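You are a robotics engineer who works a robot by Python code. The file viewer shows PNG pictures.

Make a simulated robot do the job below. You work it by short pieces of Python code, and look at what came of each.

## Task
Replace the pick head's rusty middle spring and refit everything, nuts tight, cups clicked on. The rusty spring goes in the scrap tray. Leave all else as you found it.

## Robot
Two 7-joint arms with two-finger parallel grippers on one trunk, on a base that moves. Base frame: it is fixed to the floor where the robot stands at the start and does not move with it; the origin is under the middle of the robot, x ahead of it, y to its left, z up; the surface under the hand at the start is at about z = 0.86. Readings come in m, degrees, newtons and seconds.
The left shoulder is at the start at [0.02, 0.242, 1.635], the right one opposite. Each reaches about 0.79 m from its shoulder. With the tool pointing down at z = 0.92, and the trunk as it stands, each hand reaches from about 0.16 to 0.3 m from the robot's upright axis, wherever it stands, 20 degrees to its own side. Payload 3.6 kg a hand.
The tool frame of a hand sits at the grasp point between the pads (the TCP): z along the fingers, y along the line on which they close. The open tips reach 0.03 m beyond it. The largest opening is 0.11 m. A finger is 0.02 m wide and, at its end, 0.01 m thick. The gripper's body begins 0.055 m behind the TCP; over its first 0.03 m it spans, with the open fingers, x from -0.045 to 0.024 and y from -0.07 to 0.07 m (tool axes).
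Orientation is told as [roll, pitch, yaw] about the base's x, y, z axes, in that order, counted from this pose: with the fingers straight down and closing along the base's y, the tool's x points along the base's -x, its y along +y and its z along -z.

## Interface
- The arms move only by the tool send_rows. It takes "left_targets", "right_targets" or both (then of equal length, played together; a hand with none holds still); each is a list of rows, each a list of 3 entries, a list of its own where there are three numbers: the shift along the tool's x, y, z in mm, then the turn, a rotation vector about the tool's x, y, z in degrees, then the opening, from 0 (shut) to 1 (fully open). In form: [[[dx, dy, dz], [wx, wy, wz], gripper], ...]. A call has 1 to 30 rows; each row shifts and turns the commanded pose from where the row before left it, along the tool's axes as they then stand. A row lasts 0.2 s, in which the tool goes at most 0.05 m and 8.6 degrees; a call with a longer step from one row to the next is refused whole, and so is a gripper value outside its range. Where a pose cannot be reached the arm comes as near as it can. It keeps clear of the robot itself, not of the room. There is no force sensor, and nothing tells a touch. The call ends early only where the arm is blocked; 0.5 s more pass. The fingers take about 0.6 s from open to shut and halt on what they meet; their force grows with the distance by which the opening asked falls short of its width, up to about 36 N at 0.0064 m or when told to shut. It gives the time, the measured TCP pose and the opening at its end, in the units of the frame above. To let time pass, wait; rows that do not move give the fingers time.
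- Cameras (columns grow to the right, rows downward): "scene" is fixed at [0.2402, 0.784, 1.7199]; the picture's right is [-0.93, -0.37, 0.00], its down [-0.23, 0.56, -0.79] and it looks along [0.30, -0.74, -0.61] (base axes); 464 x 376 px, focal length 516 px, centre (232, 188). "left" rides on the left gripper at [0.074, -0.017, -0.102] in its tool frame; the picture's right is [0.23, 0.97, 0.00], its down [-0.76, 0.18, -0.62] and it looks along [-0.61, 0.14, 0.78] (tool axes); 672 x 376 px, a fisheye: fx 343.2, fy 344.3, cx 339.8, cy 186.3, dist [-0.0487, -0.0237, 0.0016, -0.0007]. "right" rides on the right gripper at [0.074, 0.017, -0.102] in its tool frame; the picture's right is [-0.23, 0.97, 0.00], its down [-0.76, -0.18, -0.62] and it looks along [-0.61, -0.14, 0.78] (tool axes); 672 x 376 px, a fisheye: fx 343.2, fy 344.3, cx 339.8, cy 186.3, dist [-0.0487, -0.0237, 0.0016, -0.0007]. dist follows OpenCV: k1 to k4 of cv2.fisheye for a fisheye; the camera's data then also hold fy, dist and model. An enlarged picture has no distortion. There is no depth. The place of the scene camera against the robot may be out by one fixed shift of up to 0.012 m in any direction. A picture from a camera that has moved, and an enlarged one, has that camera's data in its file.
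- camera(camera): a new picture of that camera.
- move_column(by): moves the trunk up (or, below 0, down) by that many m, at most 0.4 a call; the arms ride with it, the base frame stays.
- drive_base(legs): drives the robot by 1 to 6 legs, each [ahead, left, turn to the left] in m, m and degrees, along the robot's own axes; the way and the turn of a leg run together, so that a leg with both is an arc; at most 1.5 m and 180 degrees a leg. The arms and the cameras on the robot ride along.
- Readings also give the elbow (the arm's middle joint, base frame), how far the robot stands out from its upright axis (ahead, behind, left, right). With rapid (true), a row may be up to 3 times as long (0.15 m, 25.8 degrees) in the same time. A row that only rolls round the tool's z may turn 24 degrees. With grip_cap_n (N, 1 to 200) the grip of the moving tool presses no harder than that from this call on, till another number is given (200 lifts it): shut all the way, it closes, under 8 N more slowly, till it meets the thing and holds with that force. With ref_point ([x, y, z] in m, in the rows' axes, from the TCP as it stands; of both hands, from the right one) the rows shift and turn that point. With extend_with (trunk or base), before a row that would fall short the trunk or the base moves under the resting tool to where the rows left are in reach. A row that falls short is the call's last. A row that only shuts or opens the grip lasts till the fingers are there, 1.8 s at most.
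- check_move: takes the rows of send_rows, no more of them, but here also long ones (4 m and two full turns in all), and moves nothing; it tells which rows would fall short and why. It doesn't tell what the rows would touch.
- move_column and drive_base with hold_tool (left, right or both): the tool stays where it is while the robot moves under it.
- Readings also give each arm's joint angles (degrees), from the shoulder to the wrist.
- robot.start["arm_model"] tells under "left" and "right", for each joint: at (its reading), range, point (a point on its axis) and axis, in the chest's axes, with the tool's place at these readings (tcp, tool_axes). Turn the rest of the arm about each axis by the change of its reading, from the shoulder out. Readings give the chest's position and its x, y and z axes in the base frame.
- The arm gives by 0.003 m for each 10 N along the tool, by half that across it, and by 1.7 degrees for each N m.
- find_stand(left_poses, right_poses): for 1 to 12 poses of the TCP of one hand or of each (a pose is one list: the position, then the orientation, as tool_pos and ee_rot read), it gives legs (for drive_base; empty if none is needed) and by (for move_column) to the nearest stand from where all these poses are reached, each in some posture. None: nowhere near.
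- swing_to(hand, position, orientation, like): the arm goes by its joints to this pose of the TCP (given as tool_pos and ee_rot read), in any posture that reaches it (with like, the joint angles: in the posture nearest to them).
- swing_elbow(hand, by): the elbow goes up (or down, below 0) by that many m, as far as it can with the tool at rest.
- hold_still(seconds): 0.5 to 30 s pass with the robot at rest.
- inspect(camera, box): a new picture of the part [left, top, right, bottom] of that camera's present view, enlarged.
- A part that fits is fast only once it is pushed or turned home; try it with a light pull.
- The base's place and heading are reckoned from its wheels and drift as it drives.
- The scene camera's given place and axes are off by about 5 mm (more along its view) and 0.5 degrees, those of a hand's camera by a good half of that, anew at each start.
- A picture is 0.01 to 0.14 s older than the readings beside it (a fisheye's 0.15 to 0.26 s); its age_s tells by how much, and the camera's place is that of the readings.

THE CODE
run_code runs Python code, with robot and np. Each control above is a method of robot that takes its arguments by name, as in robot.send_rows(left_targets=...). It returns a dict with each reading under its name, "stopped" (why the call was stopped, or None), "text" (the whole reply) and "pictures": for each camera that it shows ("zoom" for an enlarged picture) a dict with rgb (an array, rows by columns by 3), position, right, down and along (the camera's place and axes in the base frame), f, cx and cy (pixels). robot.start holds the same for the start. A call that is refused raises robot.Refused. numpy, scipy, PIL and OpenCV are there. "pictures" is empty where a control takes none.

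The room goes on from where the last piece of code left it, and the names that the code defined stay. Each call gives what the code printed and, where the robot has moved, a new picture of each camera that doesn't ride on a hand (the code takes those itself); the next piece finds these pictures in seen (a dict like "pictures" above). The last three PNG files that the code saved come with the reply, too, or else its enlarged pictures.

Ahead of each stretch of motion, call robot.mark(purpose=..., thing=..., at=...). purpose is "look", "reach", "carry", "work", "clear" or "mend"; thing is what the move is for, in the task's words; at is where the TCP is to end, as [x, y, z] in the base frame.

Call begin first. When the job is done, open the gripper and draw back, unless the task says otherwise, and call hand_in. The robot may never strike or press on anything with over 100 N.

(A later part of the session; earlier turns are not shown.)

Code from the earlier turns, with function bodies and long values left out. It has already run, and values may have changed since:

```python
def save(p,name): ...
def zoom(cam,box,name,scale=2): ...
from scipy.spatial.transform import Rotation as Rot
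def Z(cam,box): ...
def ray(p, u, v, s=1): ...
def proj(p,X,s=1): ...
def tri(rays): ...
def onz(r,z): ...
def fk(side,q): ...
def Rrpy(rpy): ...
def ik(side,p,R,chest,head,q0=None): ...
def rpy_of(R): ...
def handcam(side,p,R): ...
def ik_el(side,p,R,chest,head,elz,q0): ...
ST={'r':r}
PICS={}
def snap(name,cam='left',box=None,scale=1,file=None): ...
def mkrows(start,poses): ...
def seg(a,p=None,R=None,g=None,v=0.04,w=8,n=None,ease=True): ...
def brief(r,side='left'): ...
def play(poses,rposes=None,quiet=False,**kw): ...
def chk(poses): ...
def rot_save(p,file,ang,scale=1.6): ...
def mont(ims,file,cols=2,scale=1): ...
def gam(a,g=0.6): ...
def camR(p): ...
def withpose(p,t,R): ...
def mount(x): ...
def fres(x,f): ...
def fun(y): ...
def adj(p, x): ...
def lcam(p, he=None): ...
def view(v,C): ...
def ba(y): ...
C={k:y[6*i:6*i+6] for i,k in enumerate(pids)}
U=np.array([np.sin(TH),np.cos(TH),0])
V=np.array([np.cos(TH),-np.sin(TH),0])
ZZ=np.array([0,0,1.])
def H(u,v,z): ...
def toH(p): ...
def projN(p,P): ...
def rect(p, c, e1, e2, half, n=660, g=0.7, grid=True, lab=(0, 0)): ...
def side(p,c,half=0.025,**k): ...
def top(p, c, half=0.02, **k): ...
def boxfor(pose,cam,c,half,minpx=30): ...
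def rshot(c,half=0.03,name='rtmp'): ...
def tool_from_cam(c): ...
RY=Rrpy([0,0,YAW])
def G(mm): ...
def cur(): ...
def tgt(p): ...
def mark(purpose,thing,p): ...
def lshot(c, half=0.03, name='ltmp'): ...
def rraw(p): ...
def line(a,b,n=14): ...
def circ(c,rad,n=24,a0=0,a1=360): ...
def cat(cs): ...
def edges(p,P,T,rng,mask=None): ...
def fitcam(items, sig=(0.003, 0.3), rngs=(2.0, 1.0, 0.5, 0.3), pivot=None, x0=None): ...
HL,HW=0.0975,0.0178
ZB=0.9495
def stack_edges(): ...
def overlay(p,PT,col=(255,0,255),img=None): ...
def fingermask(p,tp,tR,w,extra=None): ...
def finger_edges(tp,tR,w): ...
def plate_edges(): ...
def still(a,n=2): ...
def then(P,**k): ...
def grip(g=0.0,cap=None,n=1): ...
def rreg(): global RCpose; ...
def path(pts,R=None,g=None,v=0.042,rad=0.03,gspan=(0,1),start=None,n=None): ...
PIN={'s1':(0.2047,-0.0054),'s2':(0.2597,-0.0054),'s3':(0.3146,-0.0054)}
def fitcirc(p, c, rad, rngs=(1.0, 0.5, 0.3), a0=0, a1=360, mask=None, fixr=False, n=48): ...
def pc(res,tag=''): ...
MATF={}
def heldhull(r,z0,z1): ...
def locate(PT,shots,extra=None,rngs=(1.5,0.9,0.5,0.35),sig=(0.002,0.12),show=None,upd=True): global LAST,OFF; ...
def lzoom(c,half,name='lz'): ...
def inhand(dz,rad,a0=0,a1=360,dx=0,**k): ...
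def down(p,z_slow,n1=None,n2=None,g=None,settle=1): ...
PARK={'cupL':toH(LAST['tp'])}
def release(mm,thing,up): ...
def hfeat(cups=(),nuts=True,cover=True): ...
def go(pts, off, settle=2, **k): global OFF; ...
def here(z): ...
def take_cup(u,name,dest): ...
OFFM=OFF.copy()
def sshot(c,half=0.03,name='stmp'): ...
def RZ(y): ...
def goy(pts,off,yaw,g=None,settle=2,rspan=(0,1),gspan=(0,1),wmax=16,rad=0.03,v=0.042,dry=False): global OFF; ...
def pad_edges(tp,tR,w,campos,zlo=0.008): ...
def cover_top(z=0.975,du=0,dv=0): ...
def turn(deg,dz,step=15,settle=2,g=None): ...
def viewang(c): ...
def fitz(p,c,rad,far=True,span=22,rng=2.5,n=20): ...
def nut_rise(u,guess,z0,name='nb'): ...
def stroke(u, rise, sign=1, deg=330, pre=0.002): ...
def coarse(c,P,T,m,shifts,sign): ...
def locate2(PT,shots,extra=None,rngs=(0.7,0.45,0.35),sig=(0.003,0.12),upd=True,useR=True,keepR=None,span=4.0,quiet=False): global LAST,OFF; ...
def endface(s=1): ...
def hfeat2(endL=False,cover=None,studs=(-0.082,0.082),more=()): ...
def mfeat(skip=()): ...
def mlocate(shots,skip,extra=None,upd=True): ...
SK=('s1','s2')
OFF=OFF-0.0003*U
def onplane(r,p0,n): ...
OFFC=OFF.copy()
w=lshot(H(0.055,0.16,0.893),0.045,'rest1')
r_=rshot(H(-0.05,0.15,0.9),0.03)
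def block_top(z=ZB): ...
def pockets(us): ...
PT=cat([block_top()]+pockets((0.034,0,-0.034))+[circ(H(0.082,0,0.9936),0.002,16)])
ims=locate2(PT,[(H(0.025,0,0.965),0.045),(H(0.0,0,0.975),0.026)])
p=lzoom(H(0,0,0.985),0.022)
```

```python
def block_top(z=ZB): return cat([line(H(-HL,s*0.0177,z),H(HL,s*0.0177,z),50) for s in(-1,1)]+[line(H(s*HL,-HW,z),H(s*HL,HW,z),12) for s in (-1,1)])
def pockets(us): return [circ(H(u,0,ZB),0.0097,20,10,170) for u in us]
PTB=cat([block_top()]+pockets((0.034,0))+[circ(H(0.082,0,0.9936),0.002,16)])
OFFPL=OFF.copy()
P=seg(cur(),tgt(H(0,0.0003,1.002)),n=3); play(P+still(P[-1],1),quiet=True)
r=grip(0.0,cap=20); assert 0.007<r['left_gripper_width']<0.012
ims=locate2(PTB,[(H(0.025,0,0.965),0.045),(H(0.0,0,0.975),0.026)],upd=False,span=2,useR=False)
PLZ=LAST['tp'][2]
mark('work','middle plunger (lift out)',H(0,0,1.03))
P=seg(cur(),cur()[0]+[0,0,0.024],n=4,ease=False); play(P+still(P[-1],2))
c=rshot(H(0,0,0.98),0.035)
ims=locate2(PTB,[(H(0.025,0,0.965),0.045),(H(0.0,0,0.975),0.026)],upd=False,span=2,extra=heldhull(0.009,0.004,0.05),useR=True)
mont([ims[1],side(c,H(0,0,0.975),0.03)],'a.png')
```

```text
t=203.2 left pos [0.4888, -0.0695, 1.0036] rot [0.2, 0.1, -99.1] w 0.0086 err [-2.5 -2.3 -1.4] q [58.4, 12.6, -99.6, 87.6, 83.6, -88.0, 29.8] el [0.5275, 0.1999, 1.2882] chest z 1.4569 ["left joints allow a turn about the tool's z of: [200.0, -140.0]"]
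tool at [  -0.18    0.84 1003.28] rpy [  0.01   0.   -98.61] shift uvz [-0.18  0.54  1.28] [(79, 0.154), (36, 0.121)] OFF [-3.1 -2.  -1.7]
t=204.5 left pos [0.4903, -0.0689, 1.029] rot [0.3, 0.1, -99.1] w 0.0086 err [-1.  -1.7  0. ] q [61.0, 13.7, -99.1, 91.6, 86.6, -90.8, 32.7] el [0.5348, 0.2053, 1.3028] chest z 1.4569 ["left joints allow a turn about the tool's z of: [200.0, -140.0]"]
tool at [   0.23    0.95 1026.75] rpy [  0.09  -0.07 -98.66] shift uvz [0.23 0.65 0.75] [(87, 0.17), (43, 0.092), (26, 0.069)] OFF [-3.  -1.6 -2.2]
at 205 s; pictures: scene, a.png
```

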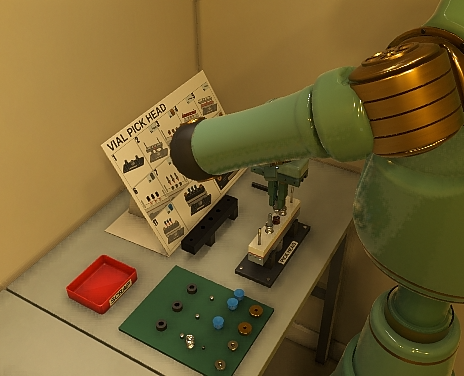

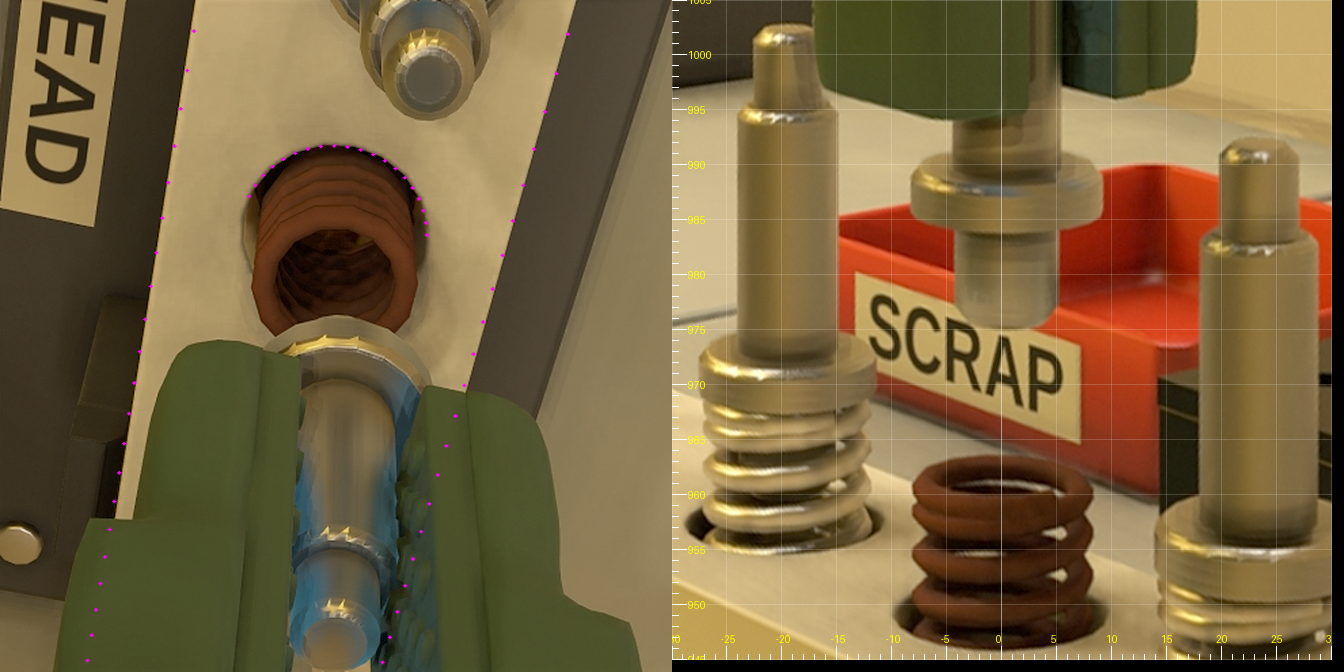

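```python
q=lzoom(H(0,0,0.9615),0.014); res=fitcirc(q,H(0,0,0.9605),0.0082,a0=150,a1=390); pc(res,'rusty spring'); RUST=res[0]
d,p,res=inhand(0.0378,0.0087,40,140,fixr=True); DPL=d
PIN['r1']=(0.2047,0.094)
mark('carry','middle plunger to a socket on the mat',H(*PIN['r1'],0.9207))
go([here(1.068),H(0.15,0.07,1.068),H(*PIN['r1'],1.0),H(*PIN['r1'],0.943)],OFFM+[0.0005,0,0],rad=0.02)
MATF['ring1b']=circ(H(0.2047,0.094,0.8675),0.011,24,20,160)
ims=mlocate([(H(0.235,0.09,0.875),0.042),(H(0.235,0.044,0.875),0.04)],SK+('post1','post2','post1b','post2b','ring1b'),heldhull(0.009,0.036,0.042)+heldhull(0.005,0.004,0.051))
mont(ims+[overlay(p,circ(res[0],res[1],40))],'a.png',cols=3,scale=0.75)
```

```text
rusty spring [  0.13   0.19 960.5 ] r 8.25 med 0.081 40
in hand: du,dv -0.77 -1.04 r 8.7 med 0.089 47
t=207.5 left pos [0.6133, 0.1178, 0.942] rot [0.2, 0.1, -99.1] w 0.0086 err [-0.9 -2.6 -1.5] q [53.0, 37.7, -95.7, 81.2, 80.3, -68.9, -6.2] el [0.5219, 0.3426, 1.2926] chest z 1.4565 ["left joints allow a turn about the tool's z of: [160.0, -180.0]"]
tool at [203.54  95.16 941.61] rpy [  0.03   0.   -98.63] shift uvz [-1.16  1.16 -1.39] [(67, 0.144), (41, 0.14)] OFF [-2.6 -2.1 -1.9]
at 208 s; pictures: scene, a.png
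```

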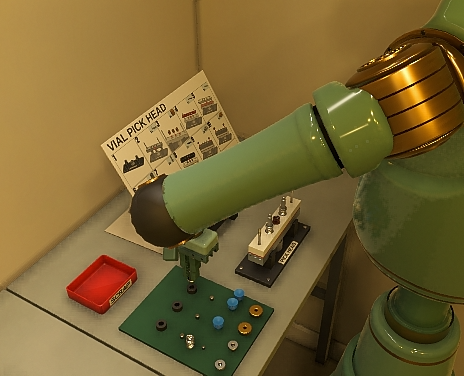

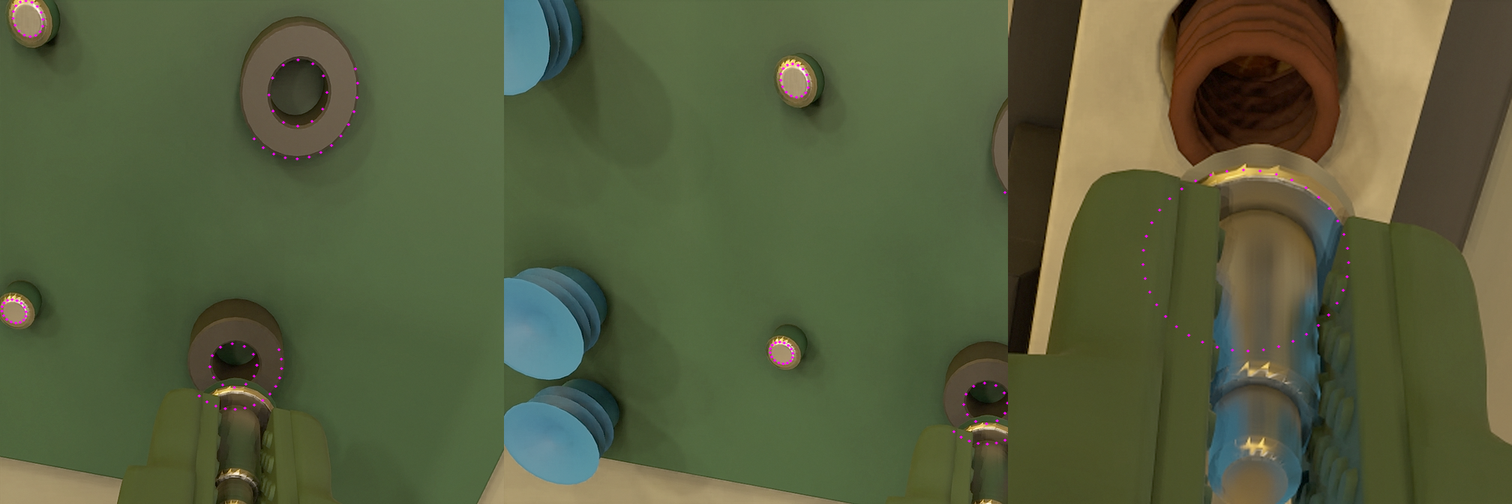

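```python
OFFR1=OFF.copy()
down(H(*PIN['r1'],0.9205),0.932,n1=2,n2=3,settle=2)
ims=mlocate([(H(0.235,0.09,0.875),0.042),(H(0.235,0.044,0.875),0.04)],SK+('post1','post2','post1b','post2b','ring1b','ring1'),heldhull(0.009,0.036,0.042)+heldhull(0.005,0.004,0.051),upd=False)
s_=sshot(H(0.2047,0.094,0.89),0.03)
mont([ims[0],side(s_,H(0.2047,0.094,0.885),0.025)],'a.png',cols=2,scale=0.8)
```

```text
t=209.0 left pos [0.6132, 0.1185, 0.9211] rot [0.3, 0.2, -99.1] w 0.0086 err [ 0.  -3.3 -1.3] q [51.0, 35.8, -95.7, 76.9, 78.8, -66.1, -8.5] el [0.5185, 0.3336, 1.2832] chest z 1.4565 ["left joints allow a turn about the tool's z of: [160.0, -180.0]"]
tool at [204.41  94.44 919.71] rpy [  0.01   0.01 -98.57] shift uvz [-0.29  0.44 -0.79] [(58, 0.12), (32, 0.144)] OFF [-2.2 -2.5 -2.7]
at 209 s; pictures: scene, a.png
```

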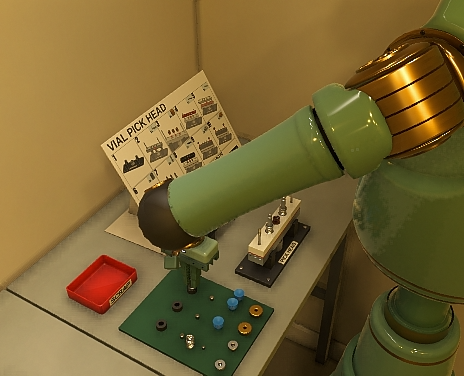

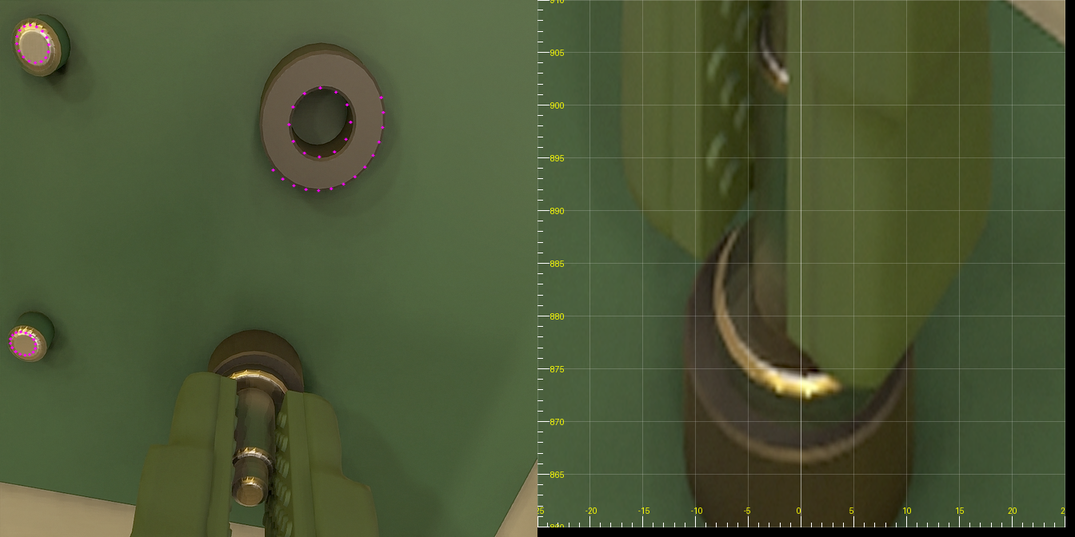

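```python
PARK['pl']=toH(LAST['tp']); PLPARK=cur()[0].copy()
release(30,'middle plunger',0.05)
mark('reach','rusty spring',H(0,0,0.9812))
go([here(1.01),H(0.13,0.05,1.052),H(0,0,1.052),H(0,0,1.0)],OFFPL+[0.0004,0,0.0006])
rreg()
ims=locate2(PTB,[(H(0.025,0,0.965),0.045),(H(0.0,0,0.96),0.022)],span=3)
q=lzoom(H(0,0,0.9615),0.014); res=fitcirc(q,H(0,0,0.9605),0.0082,a0=150,a1=390); pc(res,'rusty spring'); RUST=res[0]
mont(ims,'a.png',cols=3,scale=0.75)
```

```text
t=209.6 left pos [0.6133, 0.118, 0.9208] rot [0.3, 0.2, -99.1] w 0.0297 err [ 0.1 -3.8 -1.6] q [50.9, 35.7, -95.7, 76.8, 78.9, -66.1, -8.6] el [0.5185, 0.3336, 1.2832] chest z 1.4565 ["left joints allow a turn about the tool's z of: [160.0, -180.0]"]
t=212.8 left pos [0.489, -0.0682, 1.0002] rot [0.3, 0.2, -99.1] w 0.0297 err [-1.6 -1.  -2.2] q [57.8, 12.7, -99.1, 87.6, 83.2, -88.5, 29.9] el [0.5227, 0.2051, 1.285] chest z 1.4565 ["left joints allow a turn about the tool's z of: [200.0, -140.0]"]
right cam shift [-0.02 -0.12 -0.01] n=90 med=0.028mm
tool at [  -0.6    -0.16 1000.41] rpy [ -0.03   0.02 -98.68] shift uvz [-0.6  -0.16  0.41] [(92, 0.226), (41, 0.095), (42, 0.079)] OFF [-3.5 -2.3 -2. ]
rusty spring [ -0.04   0.24 960.5 ] r 8.21 med 0.081 48
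at 213 s; pictures: scene, a.png
```

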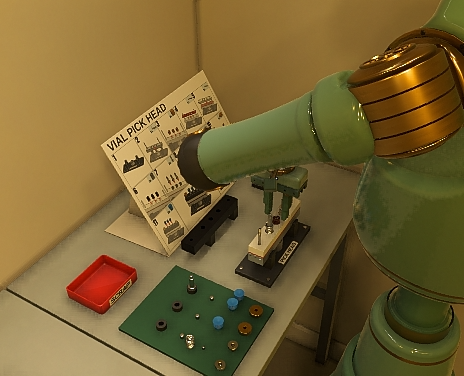

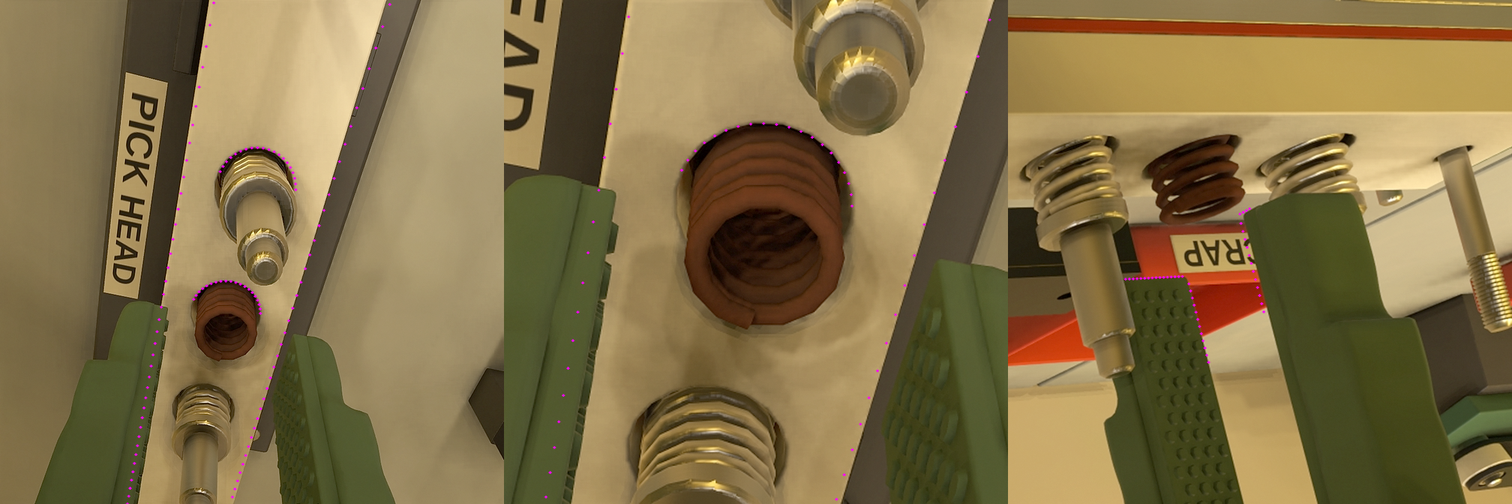

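```python
OFFS=OFF.copy()
P=seg(cur(),tgt(H(0,0.0002,0.9812)),n=3); play(P+still(P[-1],1),quiet=True)
r=grip(0.0,cap=15); assert 0.013<r['left_gripper_width']<0.018
ims=locate2(PTB,[(H(0.025,0,0.965),0.045),(H(0.0,0,0.96),0.022)],span=2,upd=False,useR=False); ZSG=LAST['tp'][2]
mark('work','rusty spring (lift out)',H(0,0,1.0))
P=seg(cur(),cur()[0]+[0,0,0.022],n=4,ease=False); play(P+still(P[-1],2))
c=rshot(H(0,0,0.968),0.03)
ims=locate2(PTB,[(H(0.025,0,0.965),0.045),(H(0.0,0,0.96),0.022)],span=2,upd=False,extra=heldhull(0.0085,0.019,0.045))
mont([ims[1],side(c,H(0,0,0.965),0.025)],'a.png')
S4c=adj(PICS['S4'],C['S']); tr=np.array([toH(onz(ray(S4c,u,v,2),0.8875)) for u,v in [(450,163),(725,290),(430,597),(138,440)]]); print(tr*1000, toH(onz(ray(S4c,435,663,2),0.8625))*1000)
TR=tr.mean(0); print(H(*TR))
RT=Rot.from_rotvec(-U*np.radians(18)).as_matrix()@RY; print(RT[:,2])
pT=H(TR[0],TR[1]-0.005,0.8705)-RT[:,2]*0.0437; print(pT)
chk([[tgt(H(0,0,1.06)),RY,0],[tgt(H(0.2,0.18,1.03)),RT,0],[tgt(pT+[0,0,0.05]),RT,0],[tgt(pT),RT,0]])
print(ik('left',tgt(pT),RT,np.array(ST['r']['chest position']),-20.7,q0=ST['r']['left_joint angles']))
```

```text
t=215.2 left pos [0.4886, -0.0683, 0.9822] rot [0.2, 0.2, -99.1] w 0.0163 err [-2.5 -1.7 -1. ] q [55.8, 11.8, -99.3, 84.2, 81.0, -86.0, 27.4] el [0.5177, 0.201, 1.2756] chest z 1.4565 ["left joints allow a turn about the tool's z of: [200.0, -150.0]"]
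tool at [  0.77   0.6  981.74] rpy [  0.     0.   -98.55] shift uvz [0.77 0.4  0.54] [(67, 0.15), (18, 0.198)] OFF [-3.  -1.6 -1.4]
t=216.5 left pos [0.4903, -0.0681, 1.0036] rot [0.2, 0.1, -99.1] w 0.0163 err [-0.8 -1.5 -1.6] q [58.0, 12.9, -98.8, 88.1, 83.5, -88.9, 30.1] el [0.5264, 0.2064, 1.2855] chest z 1.4565 ["left joints allow a turn about the tool's z of: [200.0, -140.0]"]
tool at [   0.3     0.51 1003.1 ] rpy [ -0.01  -0.02 -98.65] shift uvz [ 0.3   0.31 -0.1 ] [(82, 0.191), (32, 0.1), (42, 0.131)] OFF [-3.1 -2.  -2.1]
[[230.8672 316.3954 887.5   ]
 [230.574  222.4971 887.5   ]
 [346.8456 220.3213 887.5   ]
 [345.5723 318.0877 887.5   ]] [348.087  222.7593 862.5   ]
[0.7964 0.1766 0.8875]
[ 0.3056 -0.0457 -0.9511]
[0.7781 0.1793 0.9121]
every row is in reach
(array([ 51.8755,  28.2428, -92.2777,  38.4814,  81.2312, -41.2984, -44.3019]), np.float64(0.0026953885462769204), array([0.5227, 0.2902, 1.2777]))
at 217 s; pictures: scene, a.png
```

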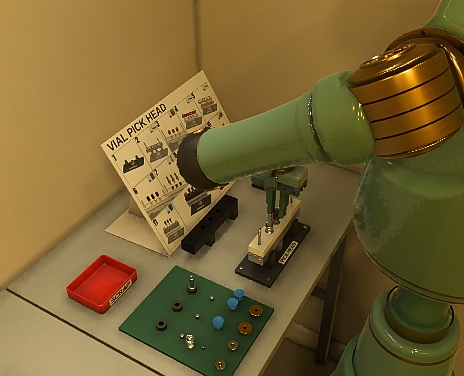

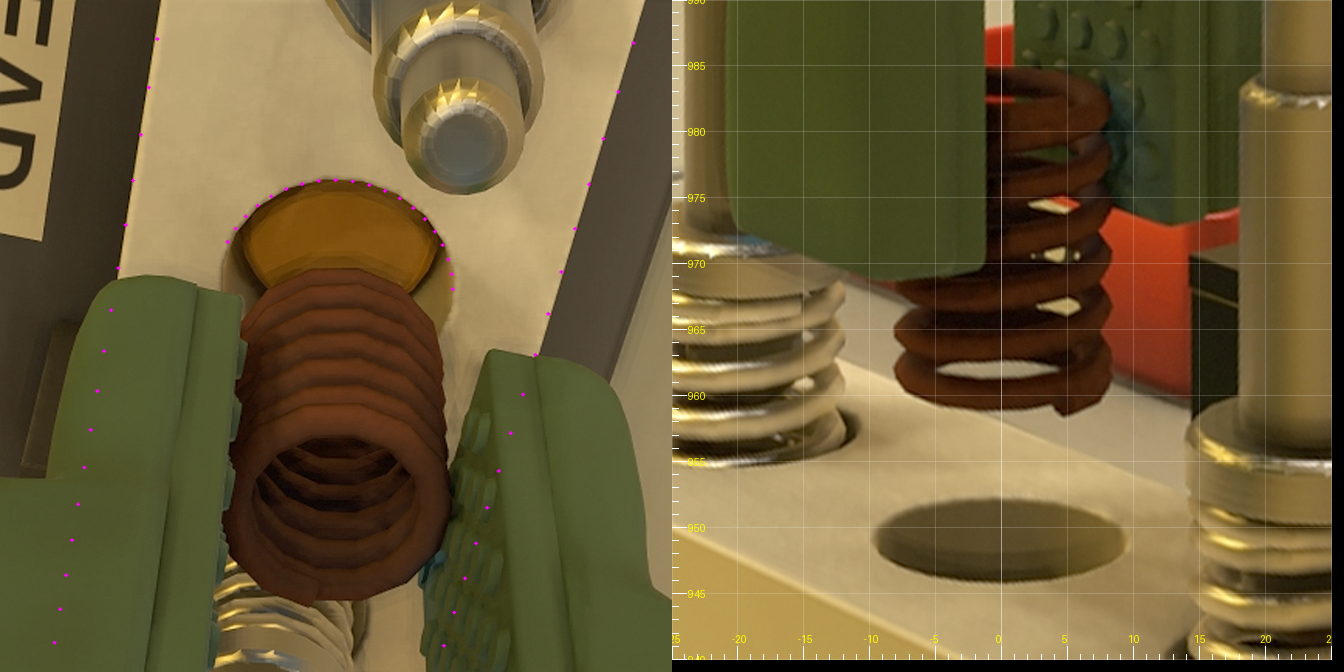

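```python
pT=H(TR[0],TR[1]-0.005,0.8695)-RT[:,2]*0.042
mark('carry','rusty spring to the scrap tray',pT)
play(seg(cur(),cur()[0]+[0,0,0.025],n=2,ease=False),quiet=True)
go([here(1.062),H(0.16,0.06,1.062),pT+[0,0,0.07],pT],OFFR1,R=RT,rad=0.025)
s_=sshot(H(TR[0],TR[1],0.88),0.06)
mont([gam(snap('tray')['rgb'],0.7),gam(s_['rgb'],0.7)],'a.png')
```

```text
t=221.6 left pos [0.7815, 0.1764, 0.9094] rot [17.8, 0.0, -99.1] w 0.0162 err [ 0.3 -4.9 -2. ] q [50.7, 26.1, -87.5, 34.9, 80.2, -42.1, -48.0] el [0.5209, 0.2793, 1.2701] chest z 1.458 ["left joints allow a turn about the tool's z of: [120.0, -220.0]"]
at 222 s; pictures: scene, a.png
```

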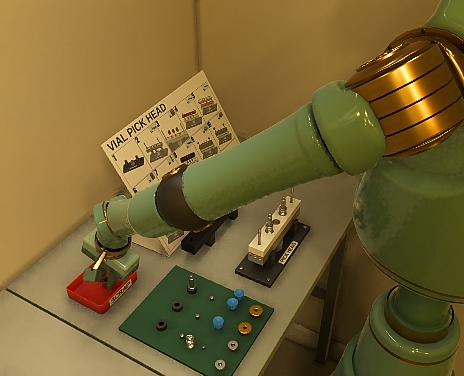

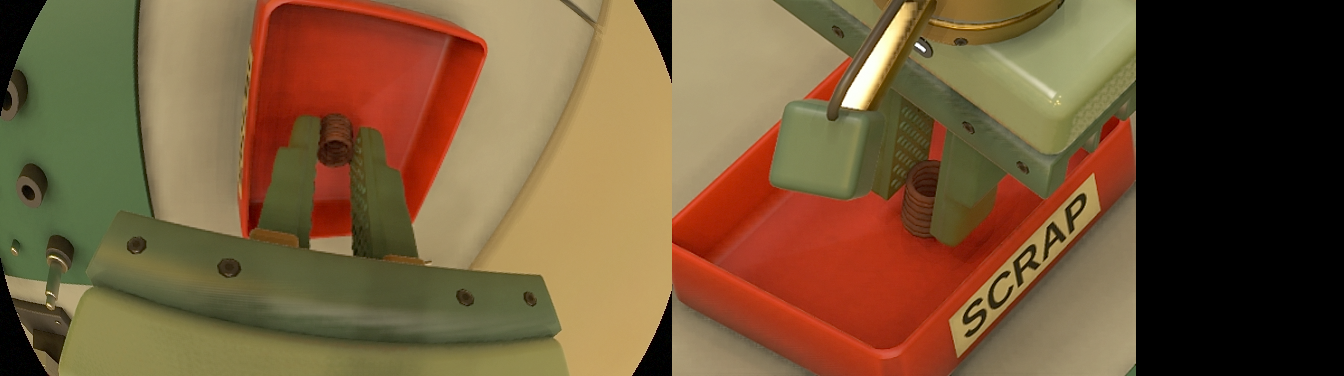

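```python
release(28,'rusty spring',0.05)
PIN['sp']=(0.3219,0.0205)
mark('reach','new spring',H(*PIN['sp'],0.909))
go([cur()[0]+OFF-RT[:,2]*0.065,H(0.32,0.05,0.975),H(*PIN['sp'],0.96),H(*PIN['sp'],0.93)],OFFM+[0.001,-0.0005,-0.001],R=RY)
SK2=SK+('post1','post2','post1b','post2b','ring1b','ring1','b1')
ims=mlocate([(H(0.3146,0.02,0.875),0.035),(H(0.29,0.075,0.875),0.045)],SK2)
q=lzoom(H(*PIN['sp'],0.885),0.016); res=fitcirc(q,H(*PIN['sp'],0.888),0.0082,a0=150,a1=390); pc(res,'new spring'); NEWS=res[0]
mont(ims+[overlay(q,circ(res[0],res[1],40))],'a.png',cols=3,scale=0.75)
```

```text
t=222.2 left pos [0.781, 0.1768, 0.9094] rot [18.1, 0.0, -99.2] w 0.028 err [-0.2 -4.5 -2. ] q [50.7, 26.6, -87.7, 35.9, 79.3, -41.7, -47.1] el [0.5172, 0.2853, 1.2742] chest z 1.458 ["left joints allow a turn about the tool's z of: [120.0, -220.0]"]
t=224.9 left pos [0.5594, 0.2462, 0.9297] rot [0.1, -0.3, -98.7] w 0.028 err [ 1.1 -1.5 -1.8] q [47.1, 57.6, -99.9, 96.2, 69.5, -57.2, -8.3] el [0.4837, 0.4398, 1.3224] chest z 1.457 ["left joints allow a turn about the tool's z of: [180.0, -180.0]"]
tool at [321.16  21.24 930.33] rpy [  0.01   0.01 -98.52] shift uvz [-0.74  0.74  0.33] [(10, 0.229), (42, 0.038)] OFF [-2.4 -2.1 -1.2]
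new spring [321.83  20.44 888.  ] r 8.3 med 0.079 48
at 225 s; pictures: scene, a.png
```

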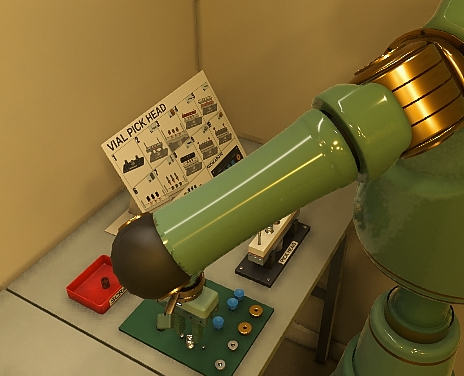

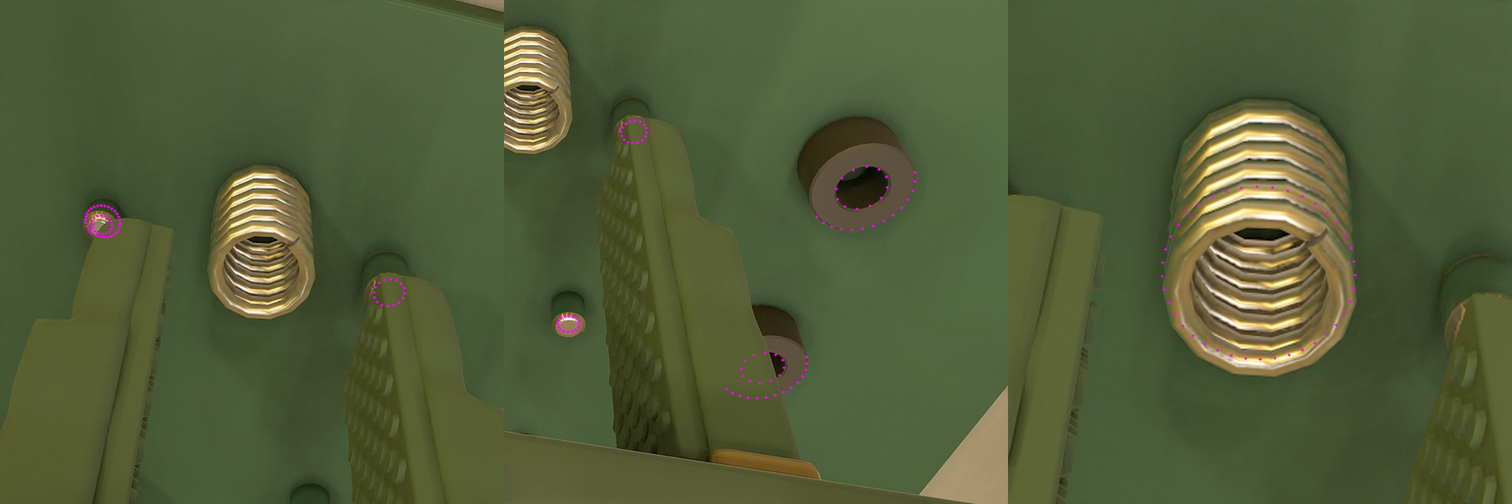

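```python
for z in (0.8685,): pc(fitcirc(q,H(0.3215,0.0205,z),0.0081,a0=30,a1=150,fixr=True,rngs=(1.2,0.6,0.3)),'base')
pc(fitcirc(q,H(0.3212,0.0205,0.8895),0.0081,a0=190,a1=350,fixr=True,rngs=(0.8,0.5,0.3)),'top')
s3=adj(PICS['S3'],C['S'])
mont([top(q,H(0.3219,0.0205,0.8895),0.016),side(s3,H(0.3219,0.0205,0.88),0.025),side(withpose(PICS['r4z'],PICS['r4z']['position'],camR(PICS['r4z'])),H(0.3219,0.0205,0.88),0.025)],'a.png',cols=3,scale=0.8)
```

```text
base [321.32  20.55 868.5 ] r 8.1 med 0.071 48
top [321.44  20.3  889.5 ] r 8.1 med 0.102 48
at 225 s; pictures: a.png
```

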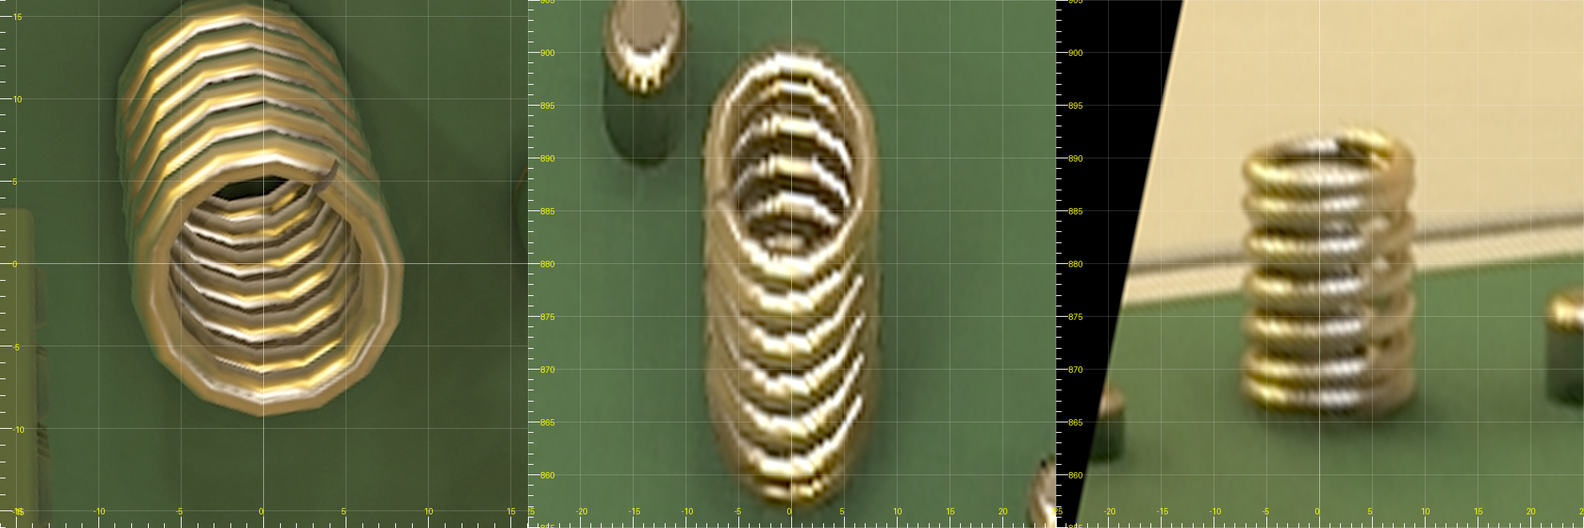

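```python
P=seg(cur(),tgt(H(0.3211,0.0203,0.9105)),n=3); play(P+still(P[-1],1),quiet=True)
r=grip(0.0,cap=15); assert 0.013<r['left_gripper_width']<0.018
mark('carry','new spring to the middle pocket',H(0,0,0.982))
go([here(0.99),H(0.15,0.005,1.066),H(0,0,1.066),H(0,0,0.998)],OFFS+[0.0003,0.0003,0],rad=0.025)
rreg()
ims=locate2(PTB,[(H(0.025,0,0.965),0.045),(H(0.0,0,0.96),0.022)],span=3,extra=heldhull(0.0085,0.019,0.044))
c=rshot(H(0,0,0.962),0.025); q=lzoom(LAST['tp']-[0,0,0.03],0.02)
mont([ims[1],side(c,H(0,0,0.962),0.02),top(q,LAST['tp']-[0,0,0.0215],0.016),ims[2]],'a.png',scale=0.85)
```

```text
t=227.1 left pos [0.5576, 0.2467, 0.9105] rot [0.1, -0.3, -98.8] w 0.0167 err [ 0.2 -1.1 -1.2] q [45.1, 55.2, -99.9, 92.0, 68.3, -54.5, -9.8] el [0.4812, 0.4339, 1.3104] chest z 1.457 ["left joints allow a turn about the tool's z of: [180.0, -190.0]"]
t=230.8 left pos [0.489, -0.0692, 0.9991] rot [0.1, -0.3, -98.8] w 0.0166 err [-1.6 -2.3 -0.9] q [57.1, 12.9, -98.6, 87.4, 82.5, -88.1, 29.5] el [0.523, 0.2033, 1.2823] chest z 1.4575 ["left joints allow a turn about the tool's z of: [200.0, -140.0]"]
right cam shift [-0.09 -0.11 -0.03] n=90 med=0.029mm
tool at [  0.42  -0.32 998.39] rpy [  0.02   0.   -98.54] shift uvz [ 0.42 -0.32  0.39] [(79, 0.17), (29, 0.163), (39, 0.198)] OFF [-3.5 -1.5 -1.6]
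at 231 s; pictures: scene, a.png
```

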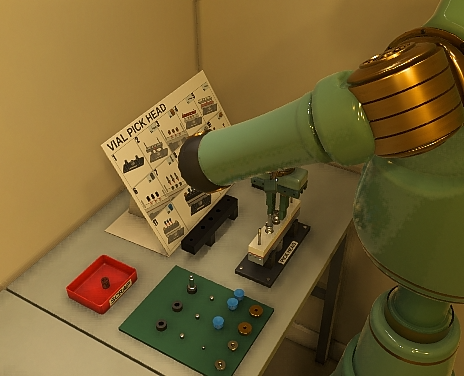

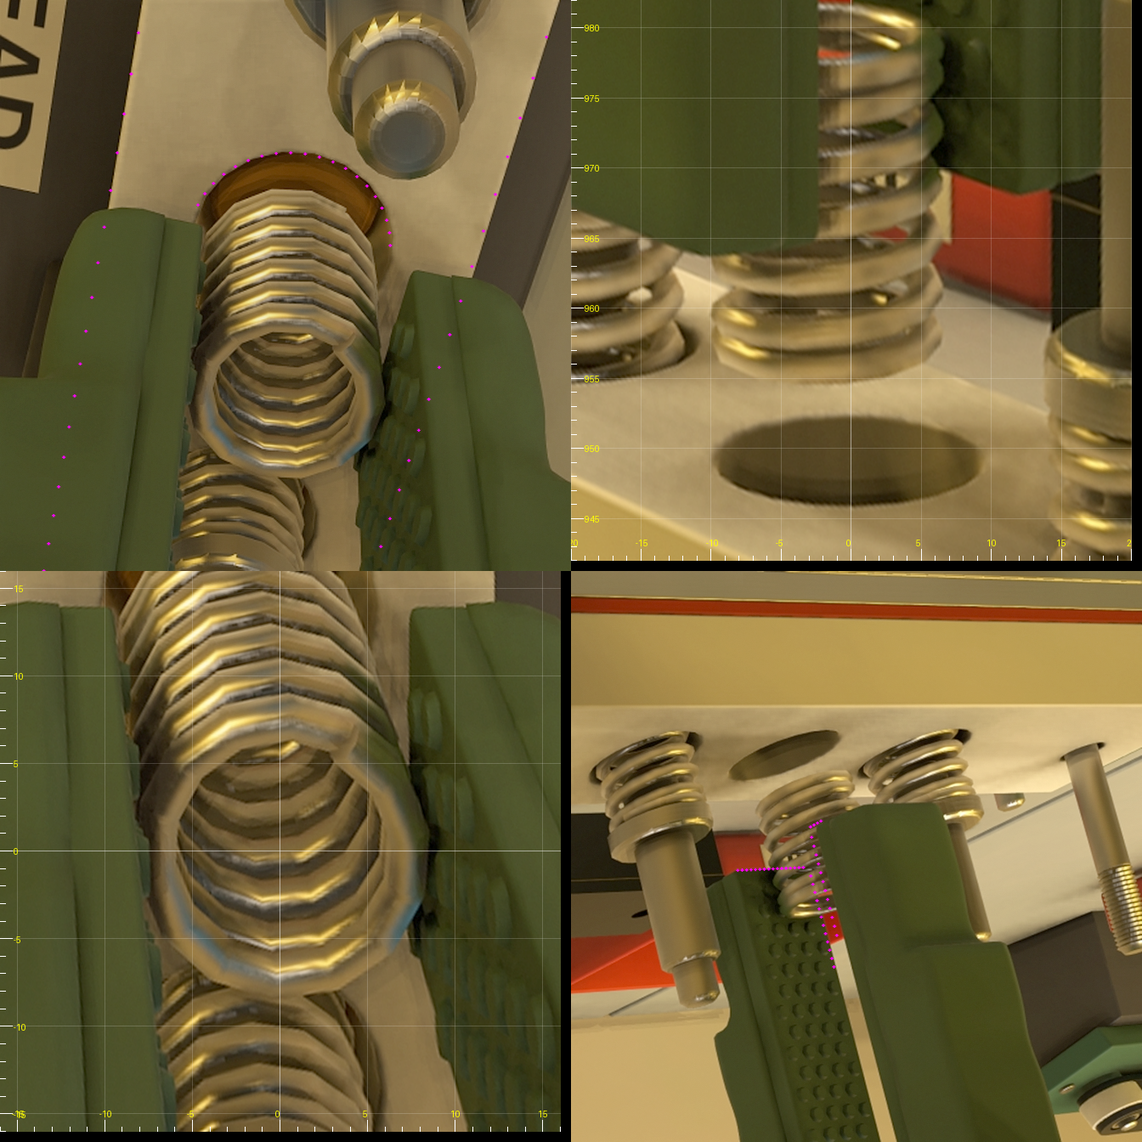

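```python
def rel(du=0,dv=0,dz=0): return cur()[0]+(du*U+dv*V+dz*ZZ)/1000
P=seg(cur(),rel(-1.8,0.45,-6),n=2,ease=False); play(P+still(P[-1],2))
c=rshot(H(0,0,0.955),0.02)
ims=locate2(PTB,[(H(0.025,0,0.965),0.045),(H(0.0,0,0.96),0.022)],span=2,extra=heldhull(0.0085,0.019,0.044),upd=False,useR=False)
mont([ims[1],side(c,H(0,0,0.955),0.016)],'a.png',scale=0.85)
```

```text
t=231.7 left pos [0.4892, -0.0707, 0.9942] rot [0.1, -0.3, -98.8] w 0.0166 err [-1.6 -1.9  0.2] q [56.5, 12.2, -98.7, 85.9, 81.8, -87.3, 28.7] el [0.5219, 0.2032, 1.2786] chest z 1.4575 ["left joints allow a turn about the tool's z of: [200.0, -160.0]"]
tool at [ -1.78   0.06 992.65] rpy [  0.     0.01 -98.61] shift uvz [-0.4  -0.07  0.26] [(79, 0.179), (28, 0.158)] OFF [-3.6 -1.9 -1.3]
at 232 s; pictures: scene, a.png
```

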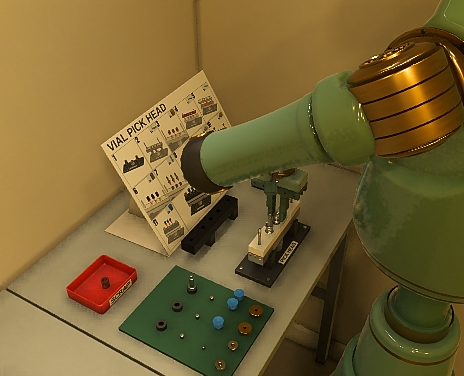

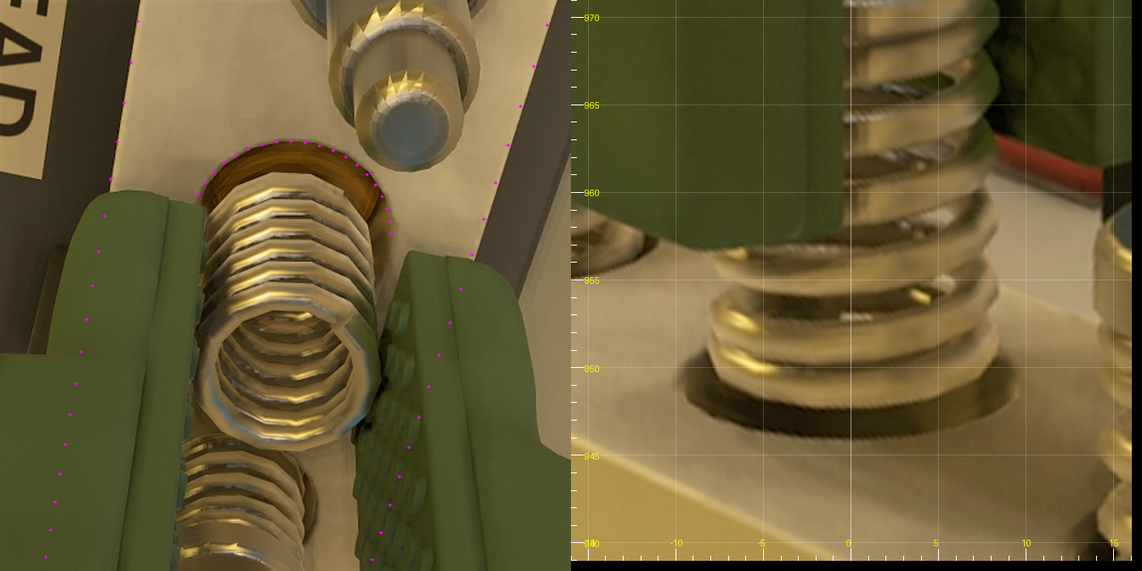

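```python
P=seg(cur(),rel(0.2,0,-10.2),n=3,ease=False); play(P+still(P[-1],1))
release(28,'new spring',0.05); play(still(cur(),1),quiet=True)
c=rshot(H(0,0,0.958),0.02)
ims=locate2(PTB,[(H(0.025,0,0.965),0.045),(H(0.0,0,0.96),0.022)],span=2,upd=False)
q=lzoom(H(0,0,0.9615),0.014); res=fitcirc(q,H(0,0,0.9605),0.0081,a0=190,a1=350,fixr=True); pc(res,'new spring')
mont([top(q,H(0,0,0.9605),0.014),side(c,H(0,0,0.957),0.016)],'a.png',scale=0.85)
```

```text
t=232.7 left pos [0.4893, -0.0695, 0.9811] rot [0.1, -0.2, -98.8] w 0.0166 err [-1.5 -0.9 -2.7] q [55.3, 11.7, -98.8, 83.9, 80.6, -85.8, 27.2] el [0.5165, 0.1981, 1.2728] chest z 1.4574 ["left joints allow a turn about the tool's z of: [200.0, -150.0]"]
t=233.3 left pos [0.4891, -0.0712, 0.9841] rot [0.0, -0.3, -98.8] w 0.0275 err [-1.7 -2.6  0.3] q [55.4, 11.8, -98.8, 84.0, 80.7, -85.9, 27.3] el [0.5175, 0.2007, 1.2735] chest z 1.4575 ["left joints allow a turn about the tool's z of: [200.0, -150.0]"]
tool at [ -1.26   0.55 980.48] rpy [  0.01   0.01 -98.62] shift uvz [-0.08  0.42 -1.72] [(82, 0.181), (29, 0.132), (36, 0.109)] OFF [-3.  -1.7 -3.3]
new spring [  0.56   0.14 960.5 ] r 8.1 med 0.038 48
at 234 s; pictures: scene, a.png
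```

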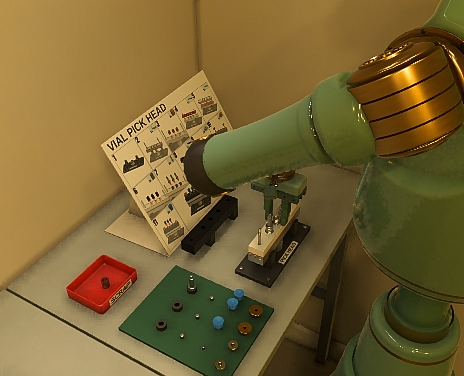

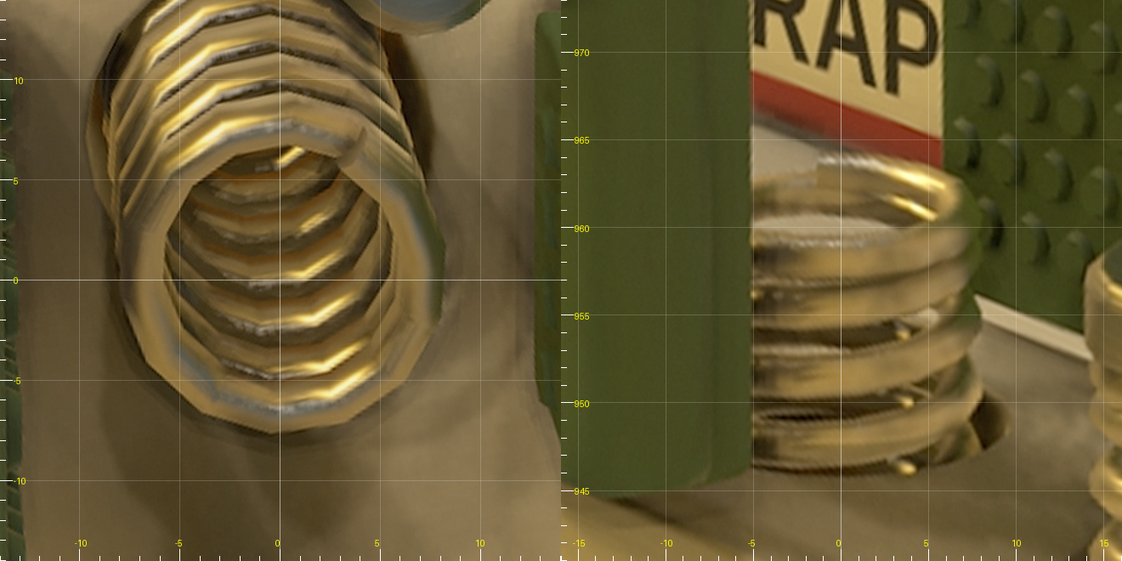

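```python
NEWS=res[0]
mark('reach','middle plunger',H(*PIN['r1'],0.9207))
go([here(1.052),H(0.15,0.07,1.052),H(*PIN['r1'],1.0),H(*PIN['r1'],0.943)],OFFR1,rad=0.02)
SK3=SK+('post1','post2','post1b','post2b','ring1')
ims=mlocate([(H(0.235,0.09,0.875),0.042),(H(0.235,0.044,0.875),0.04)],SK3)
q=lzoom(H(*PIN['r1'],0.90),0.022)
mont([ims[0],top(q,H(*PIN['r1'],0.9156),0.012),top(q,H(*PIN['r1'],0.883),0.014)],'a.png',cols=3,scale=0.75)
```

```text
t=236.7 left pos [0.6133, 0.118, 0.943] rot [0.0, -0.2, -98.8] w 0.0275 err [ 0.1 -3.8 -1.9] q [51.1, 38.2, -92.8, 81.6, 79.6, -70.3, -6.4] el [0.5192, 0.3431, 1.289] chest z 1.4575 ["left joints allow a turn about the tool's z of: [160.0, -180.0]"]
tool at [204.3   93.71 941.62] rpy [  0.    -0.02 -98.62] shift uvz [-0.4  -0.29 -1.38] [(82, 0.077), (45, 0.063)] OFF [-2.9 -2.5 -3.3]
at 237 s; pictures: scene, a.png
```

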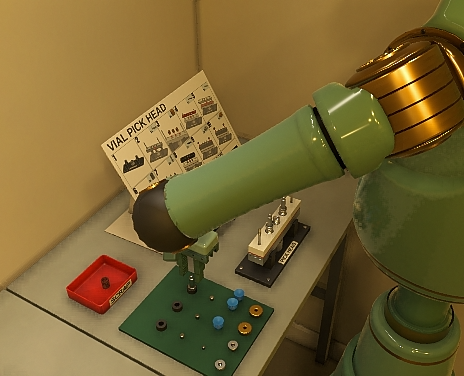

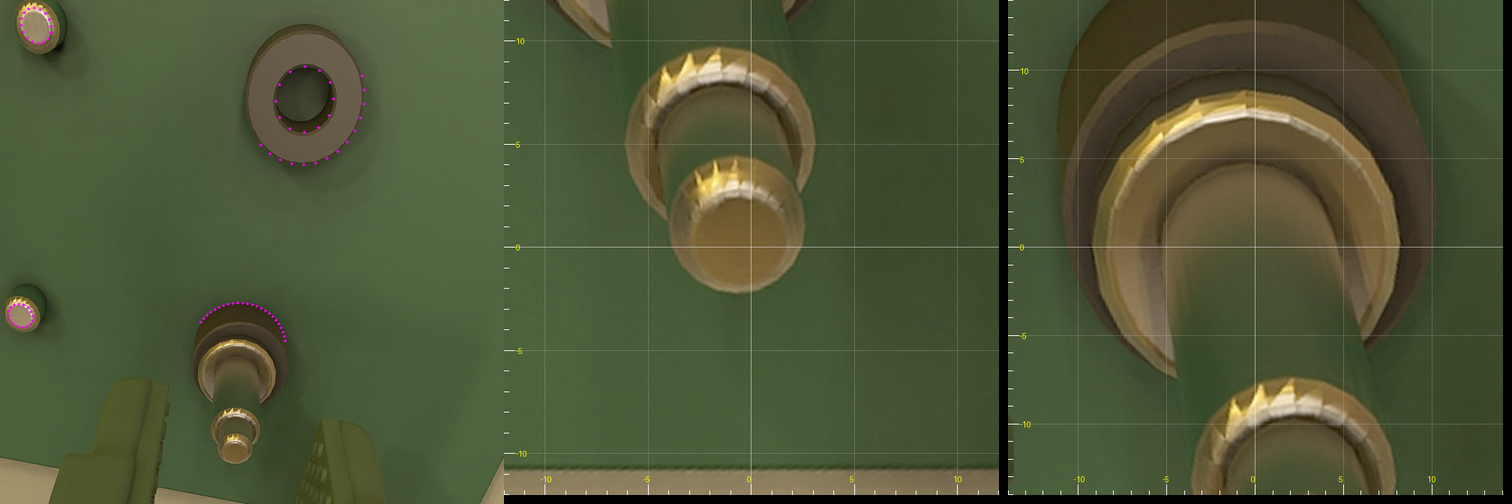

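```python
P=seg(cur(),tgt(H(0.2047,0.0936,0.9205)),n=3); play(P+still(P[-1],1),quiet=True)
r=grip(0.0,cap=20); assert 0.007<r['left_gripper_width']<0.012
mark('carry','middle plunger into the new spring',H(0,0,1.003))
play(seg(cur(),rel(0,0,15),n=2,ease=False),quiet=True)
go([here(1.0),H(0.15,0.06,1.072),H(0,0,1.072),H(0.0005,0,1.018)],OFFS+[0.0003,0.0003,-0.0003],rad=0.02)
rreg()
ims=locate2(PTB,[(H(0.025,0,0.965),0.045),(H(0.0,0,0.968),0.024)],span=3,extra=heldhull(0.009,0.036,0.042)+heldhull(0.005,0.004,0.051))
c=rshot(H(0,0,0.972),0.022)
mont([ims[1],side(c,H(0,0,0.972),0.018),ims[2]],'a.png',cols=3,scale=0.8)
```

```text
t=238.9 left pos [0.614, 0.1183, 0.9229] rot [0.0, -0.2, -98.8] w 0.0088 err [ 0.9 -3.9 -0.9] q [49.2, 36.1, -92.6, 76.9, 78.4, -67.5, -9.1] el [0.5118, 0.3353, 1.2807] chest z 1.4575 ["left joints allow a turn about the tool's z of: [160.0, -180.0]"]
t=242.8 left pos [0.4883, -0.0676, 1.0193] rot [-0.1, -0.3, -98.8] w 0.0088 err [-2.4 -1.2 -1. ] q [59.4, 13.7, -98.4, 90.8, 85.3, -90.5, 32.0] el [0.5338, 0.2069, 1.2922] chest z 1.4566 ["left joints allow a turn about the tool's z of: [200.0, -140.0]"]
right cam shift [-0.02 -0.01  0.04] n=90 med=0.026mm
tool at [   0.1    -0.87 1018.93] rpy [ -0.01   0.   -98.63] shift uvz [-0.4  -0.87  0.93] [(85, 0.118), (41, 0.115), (24, 0.065)] OFF [-4.1 -2.3 -1.4]
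at 243 s; pictures: scene, a.png
```

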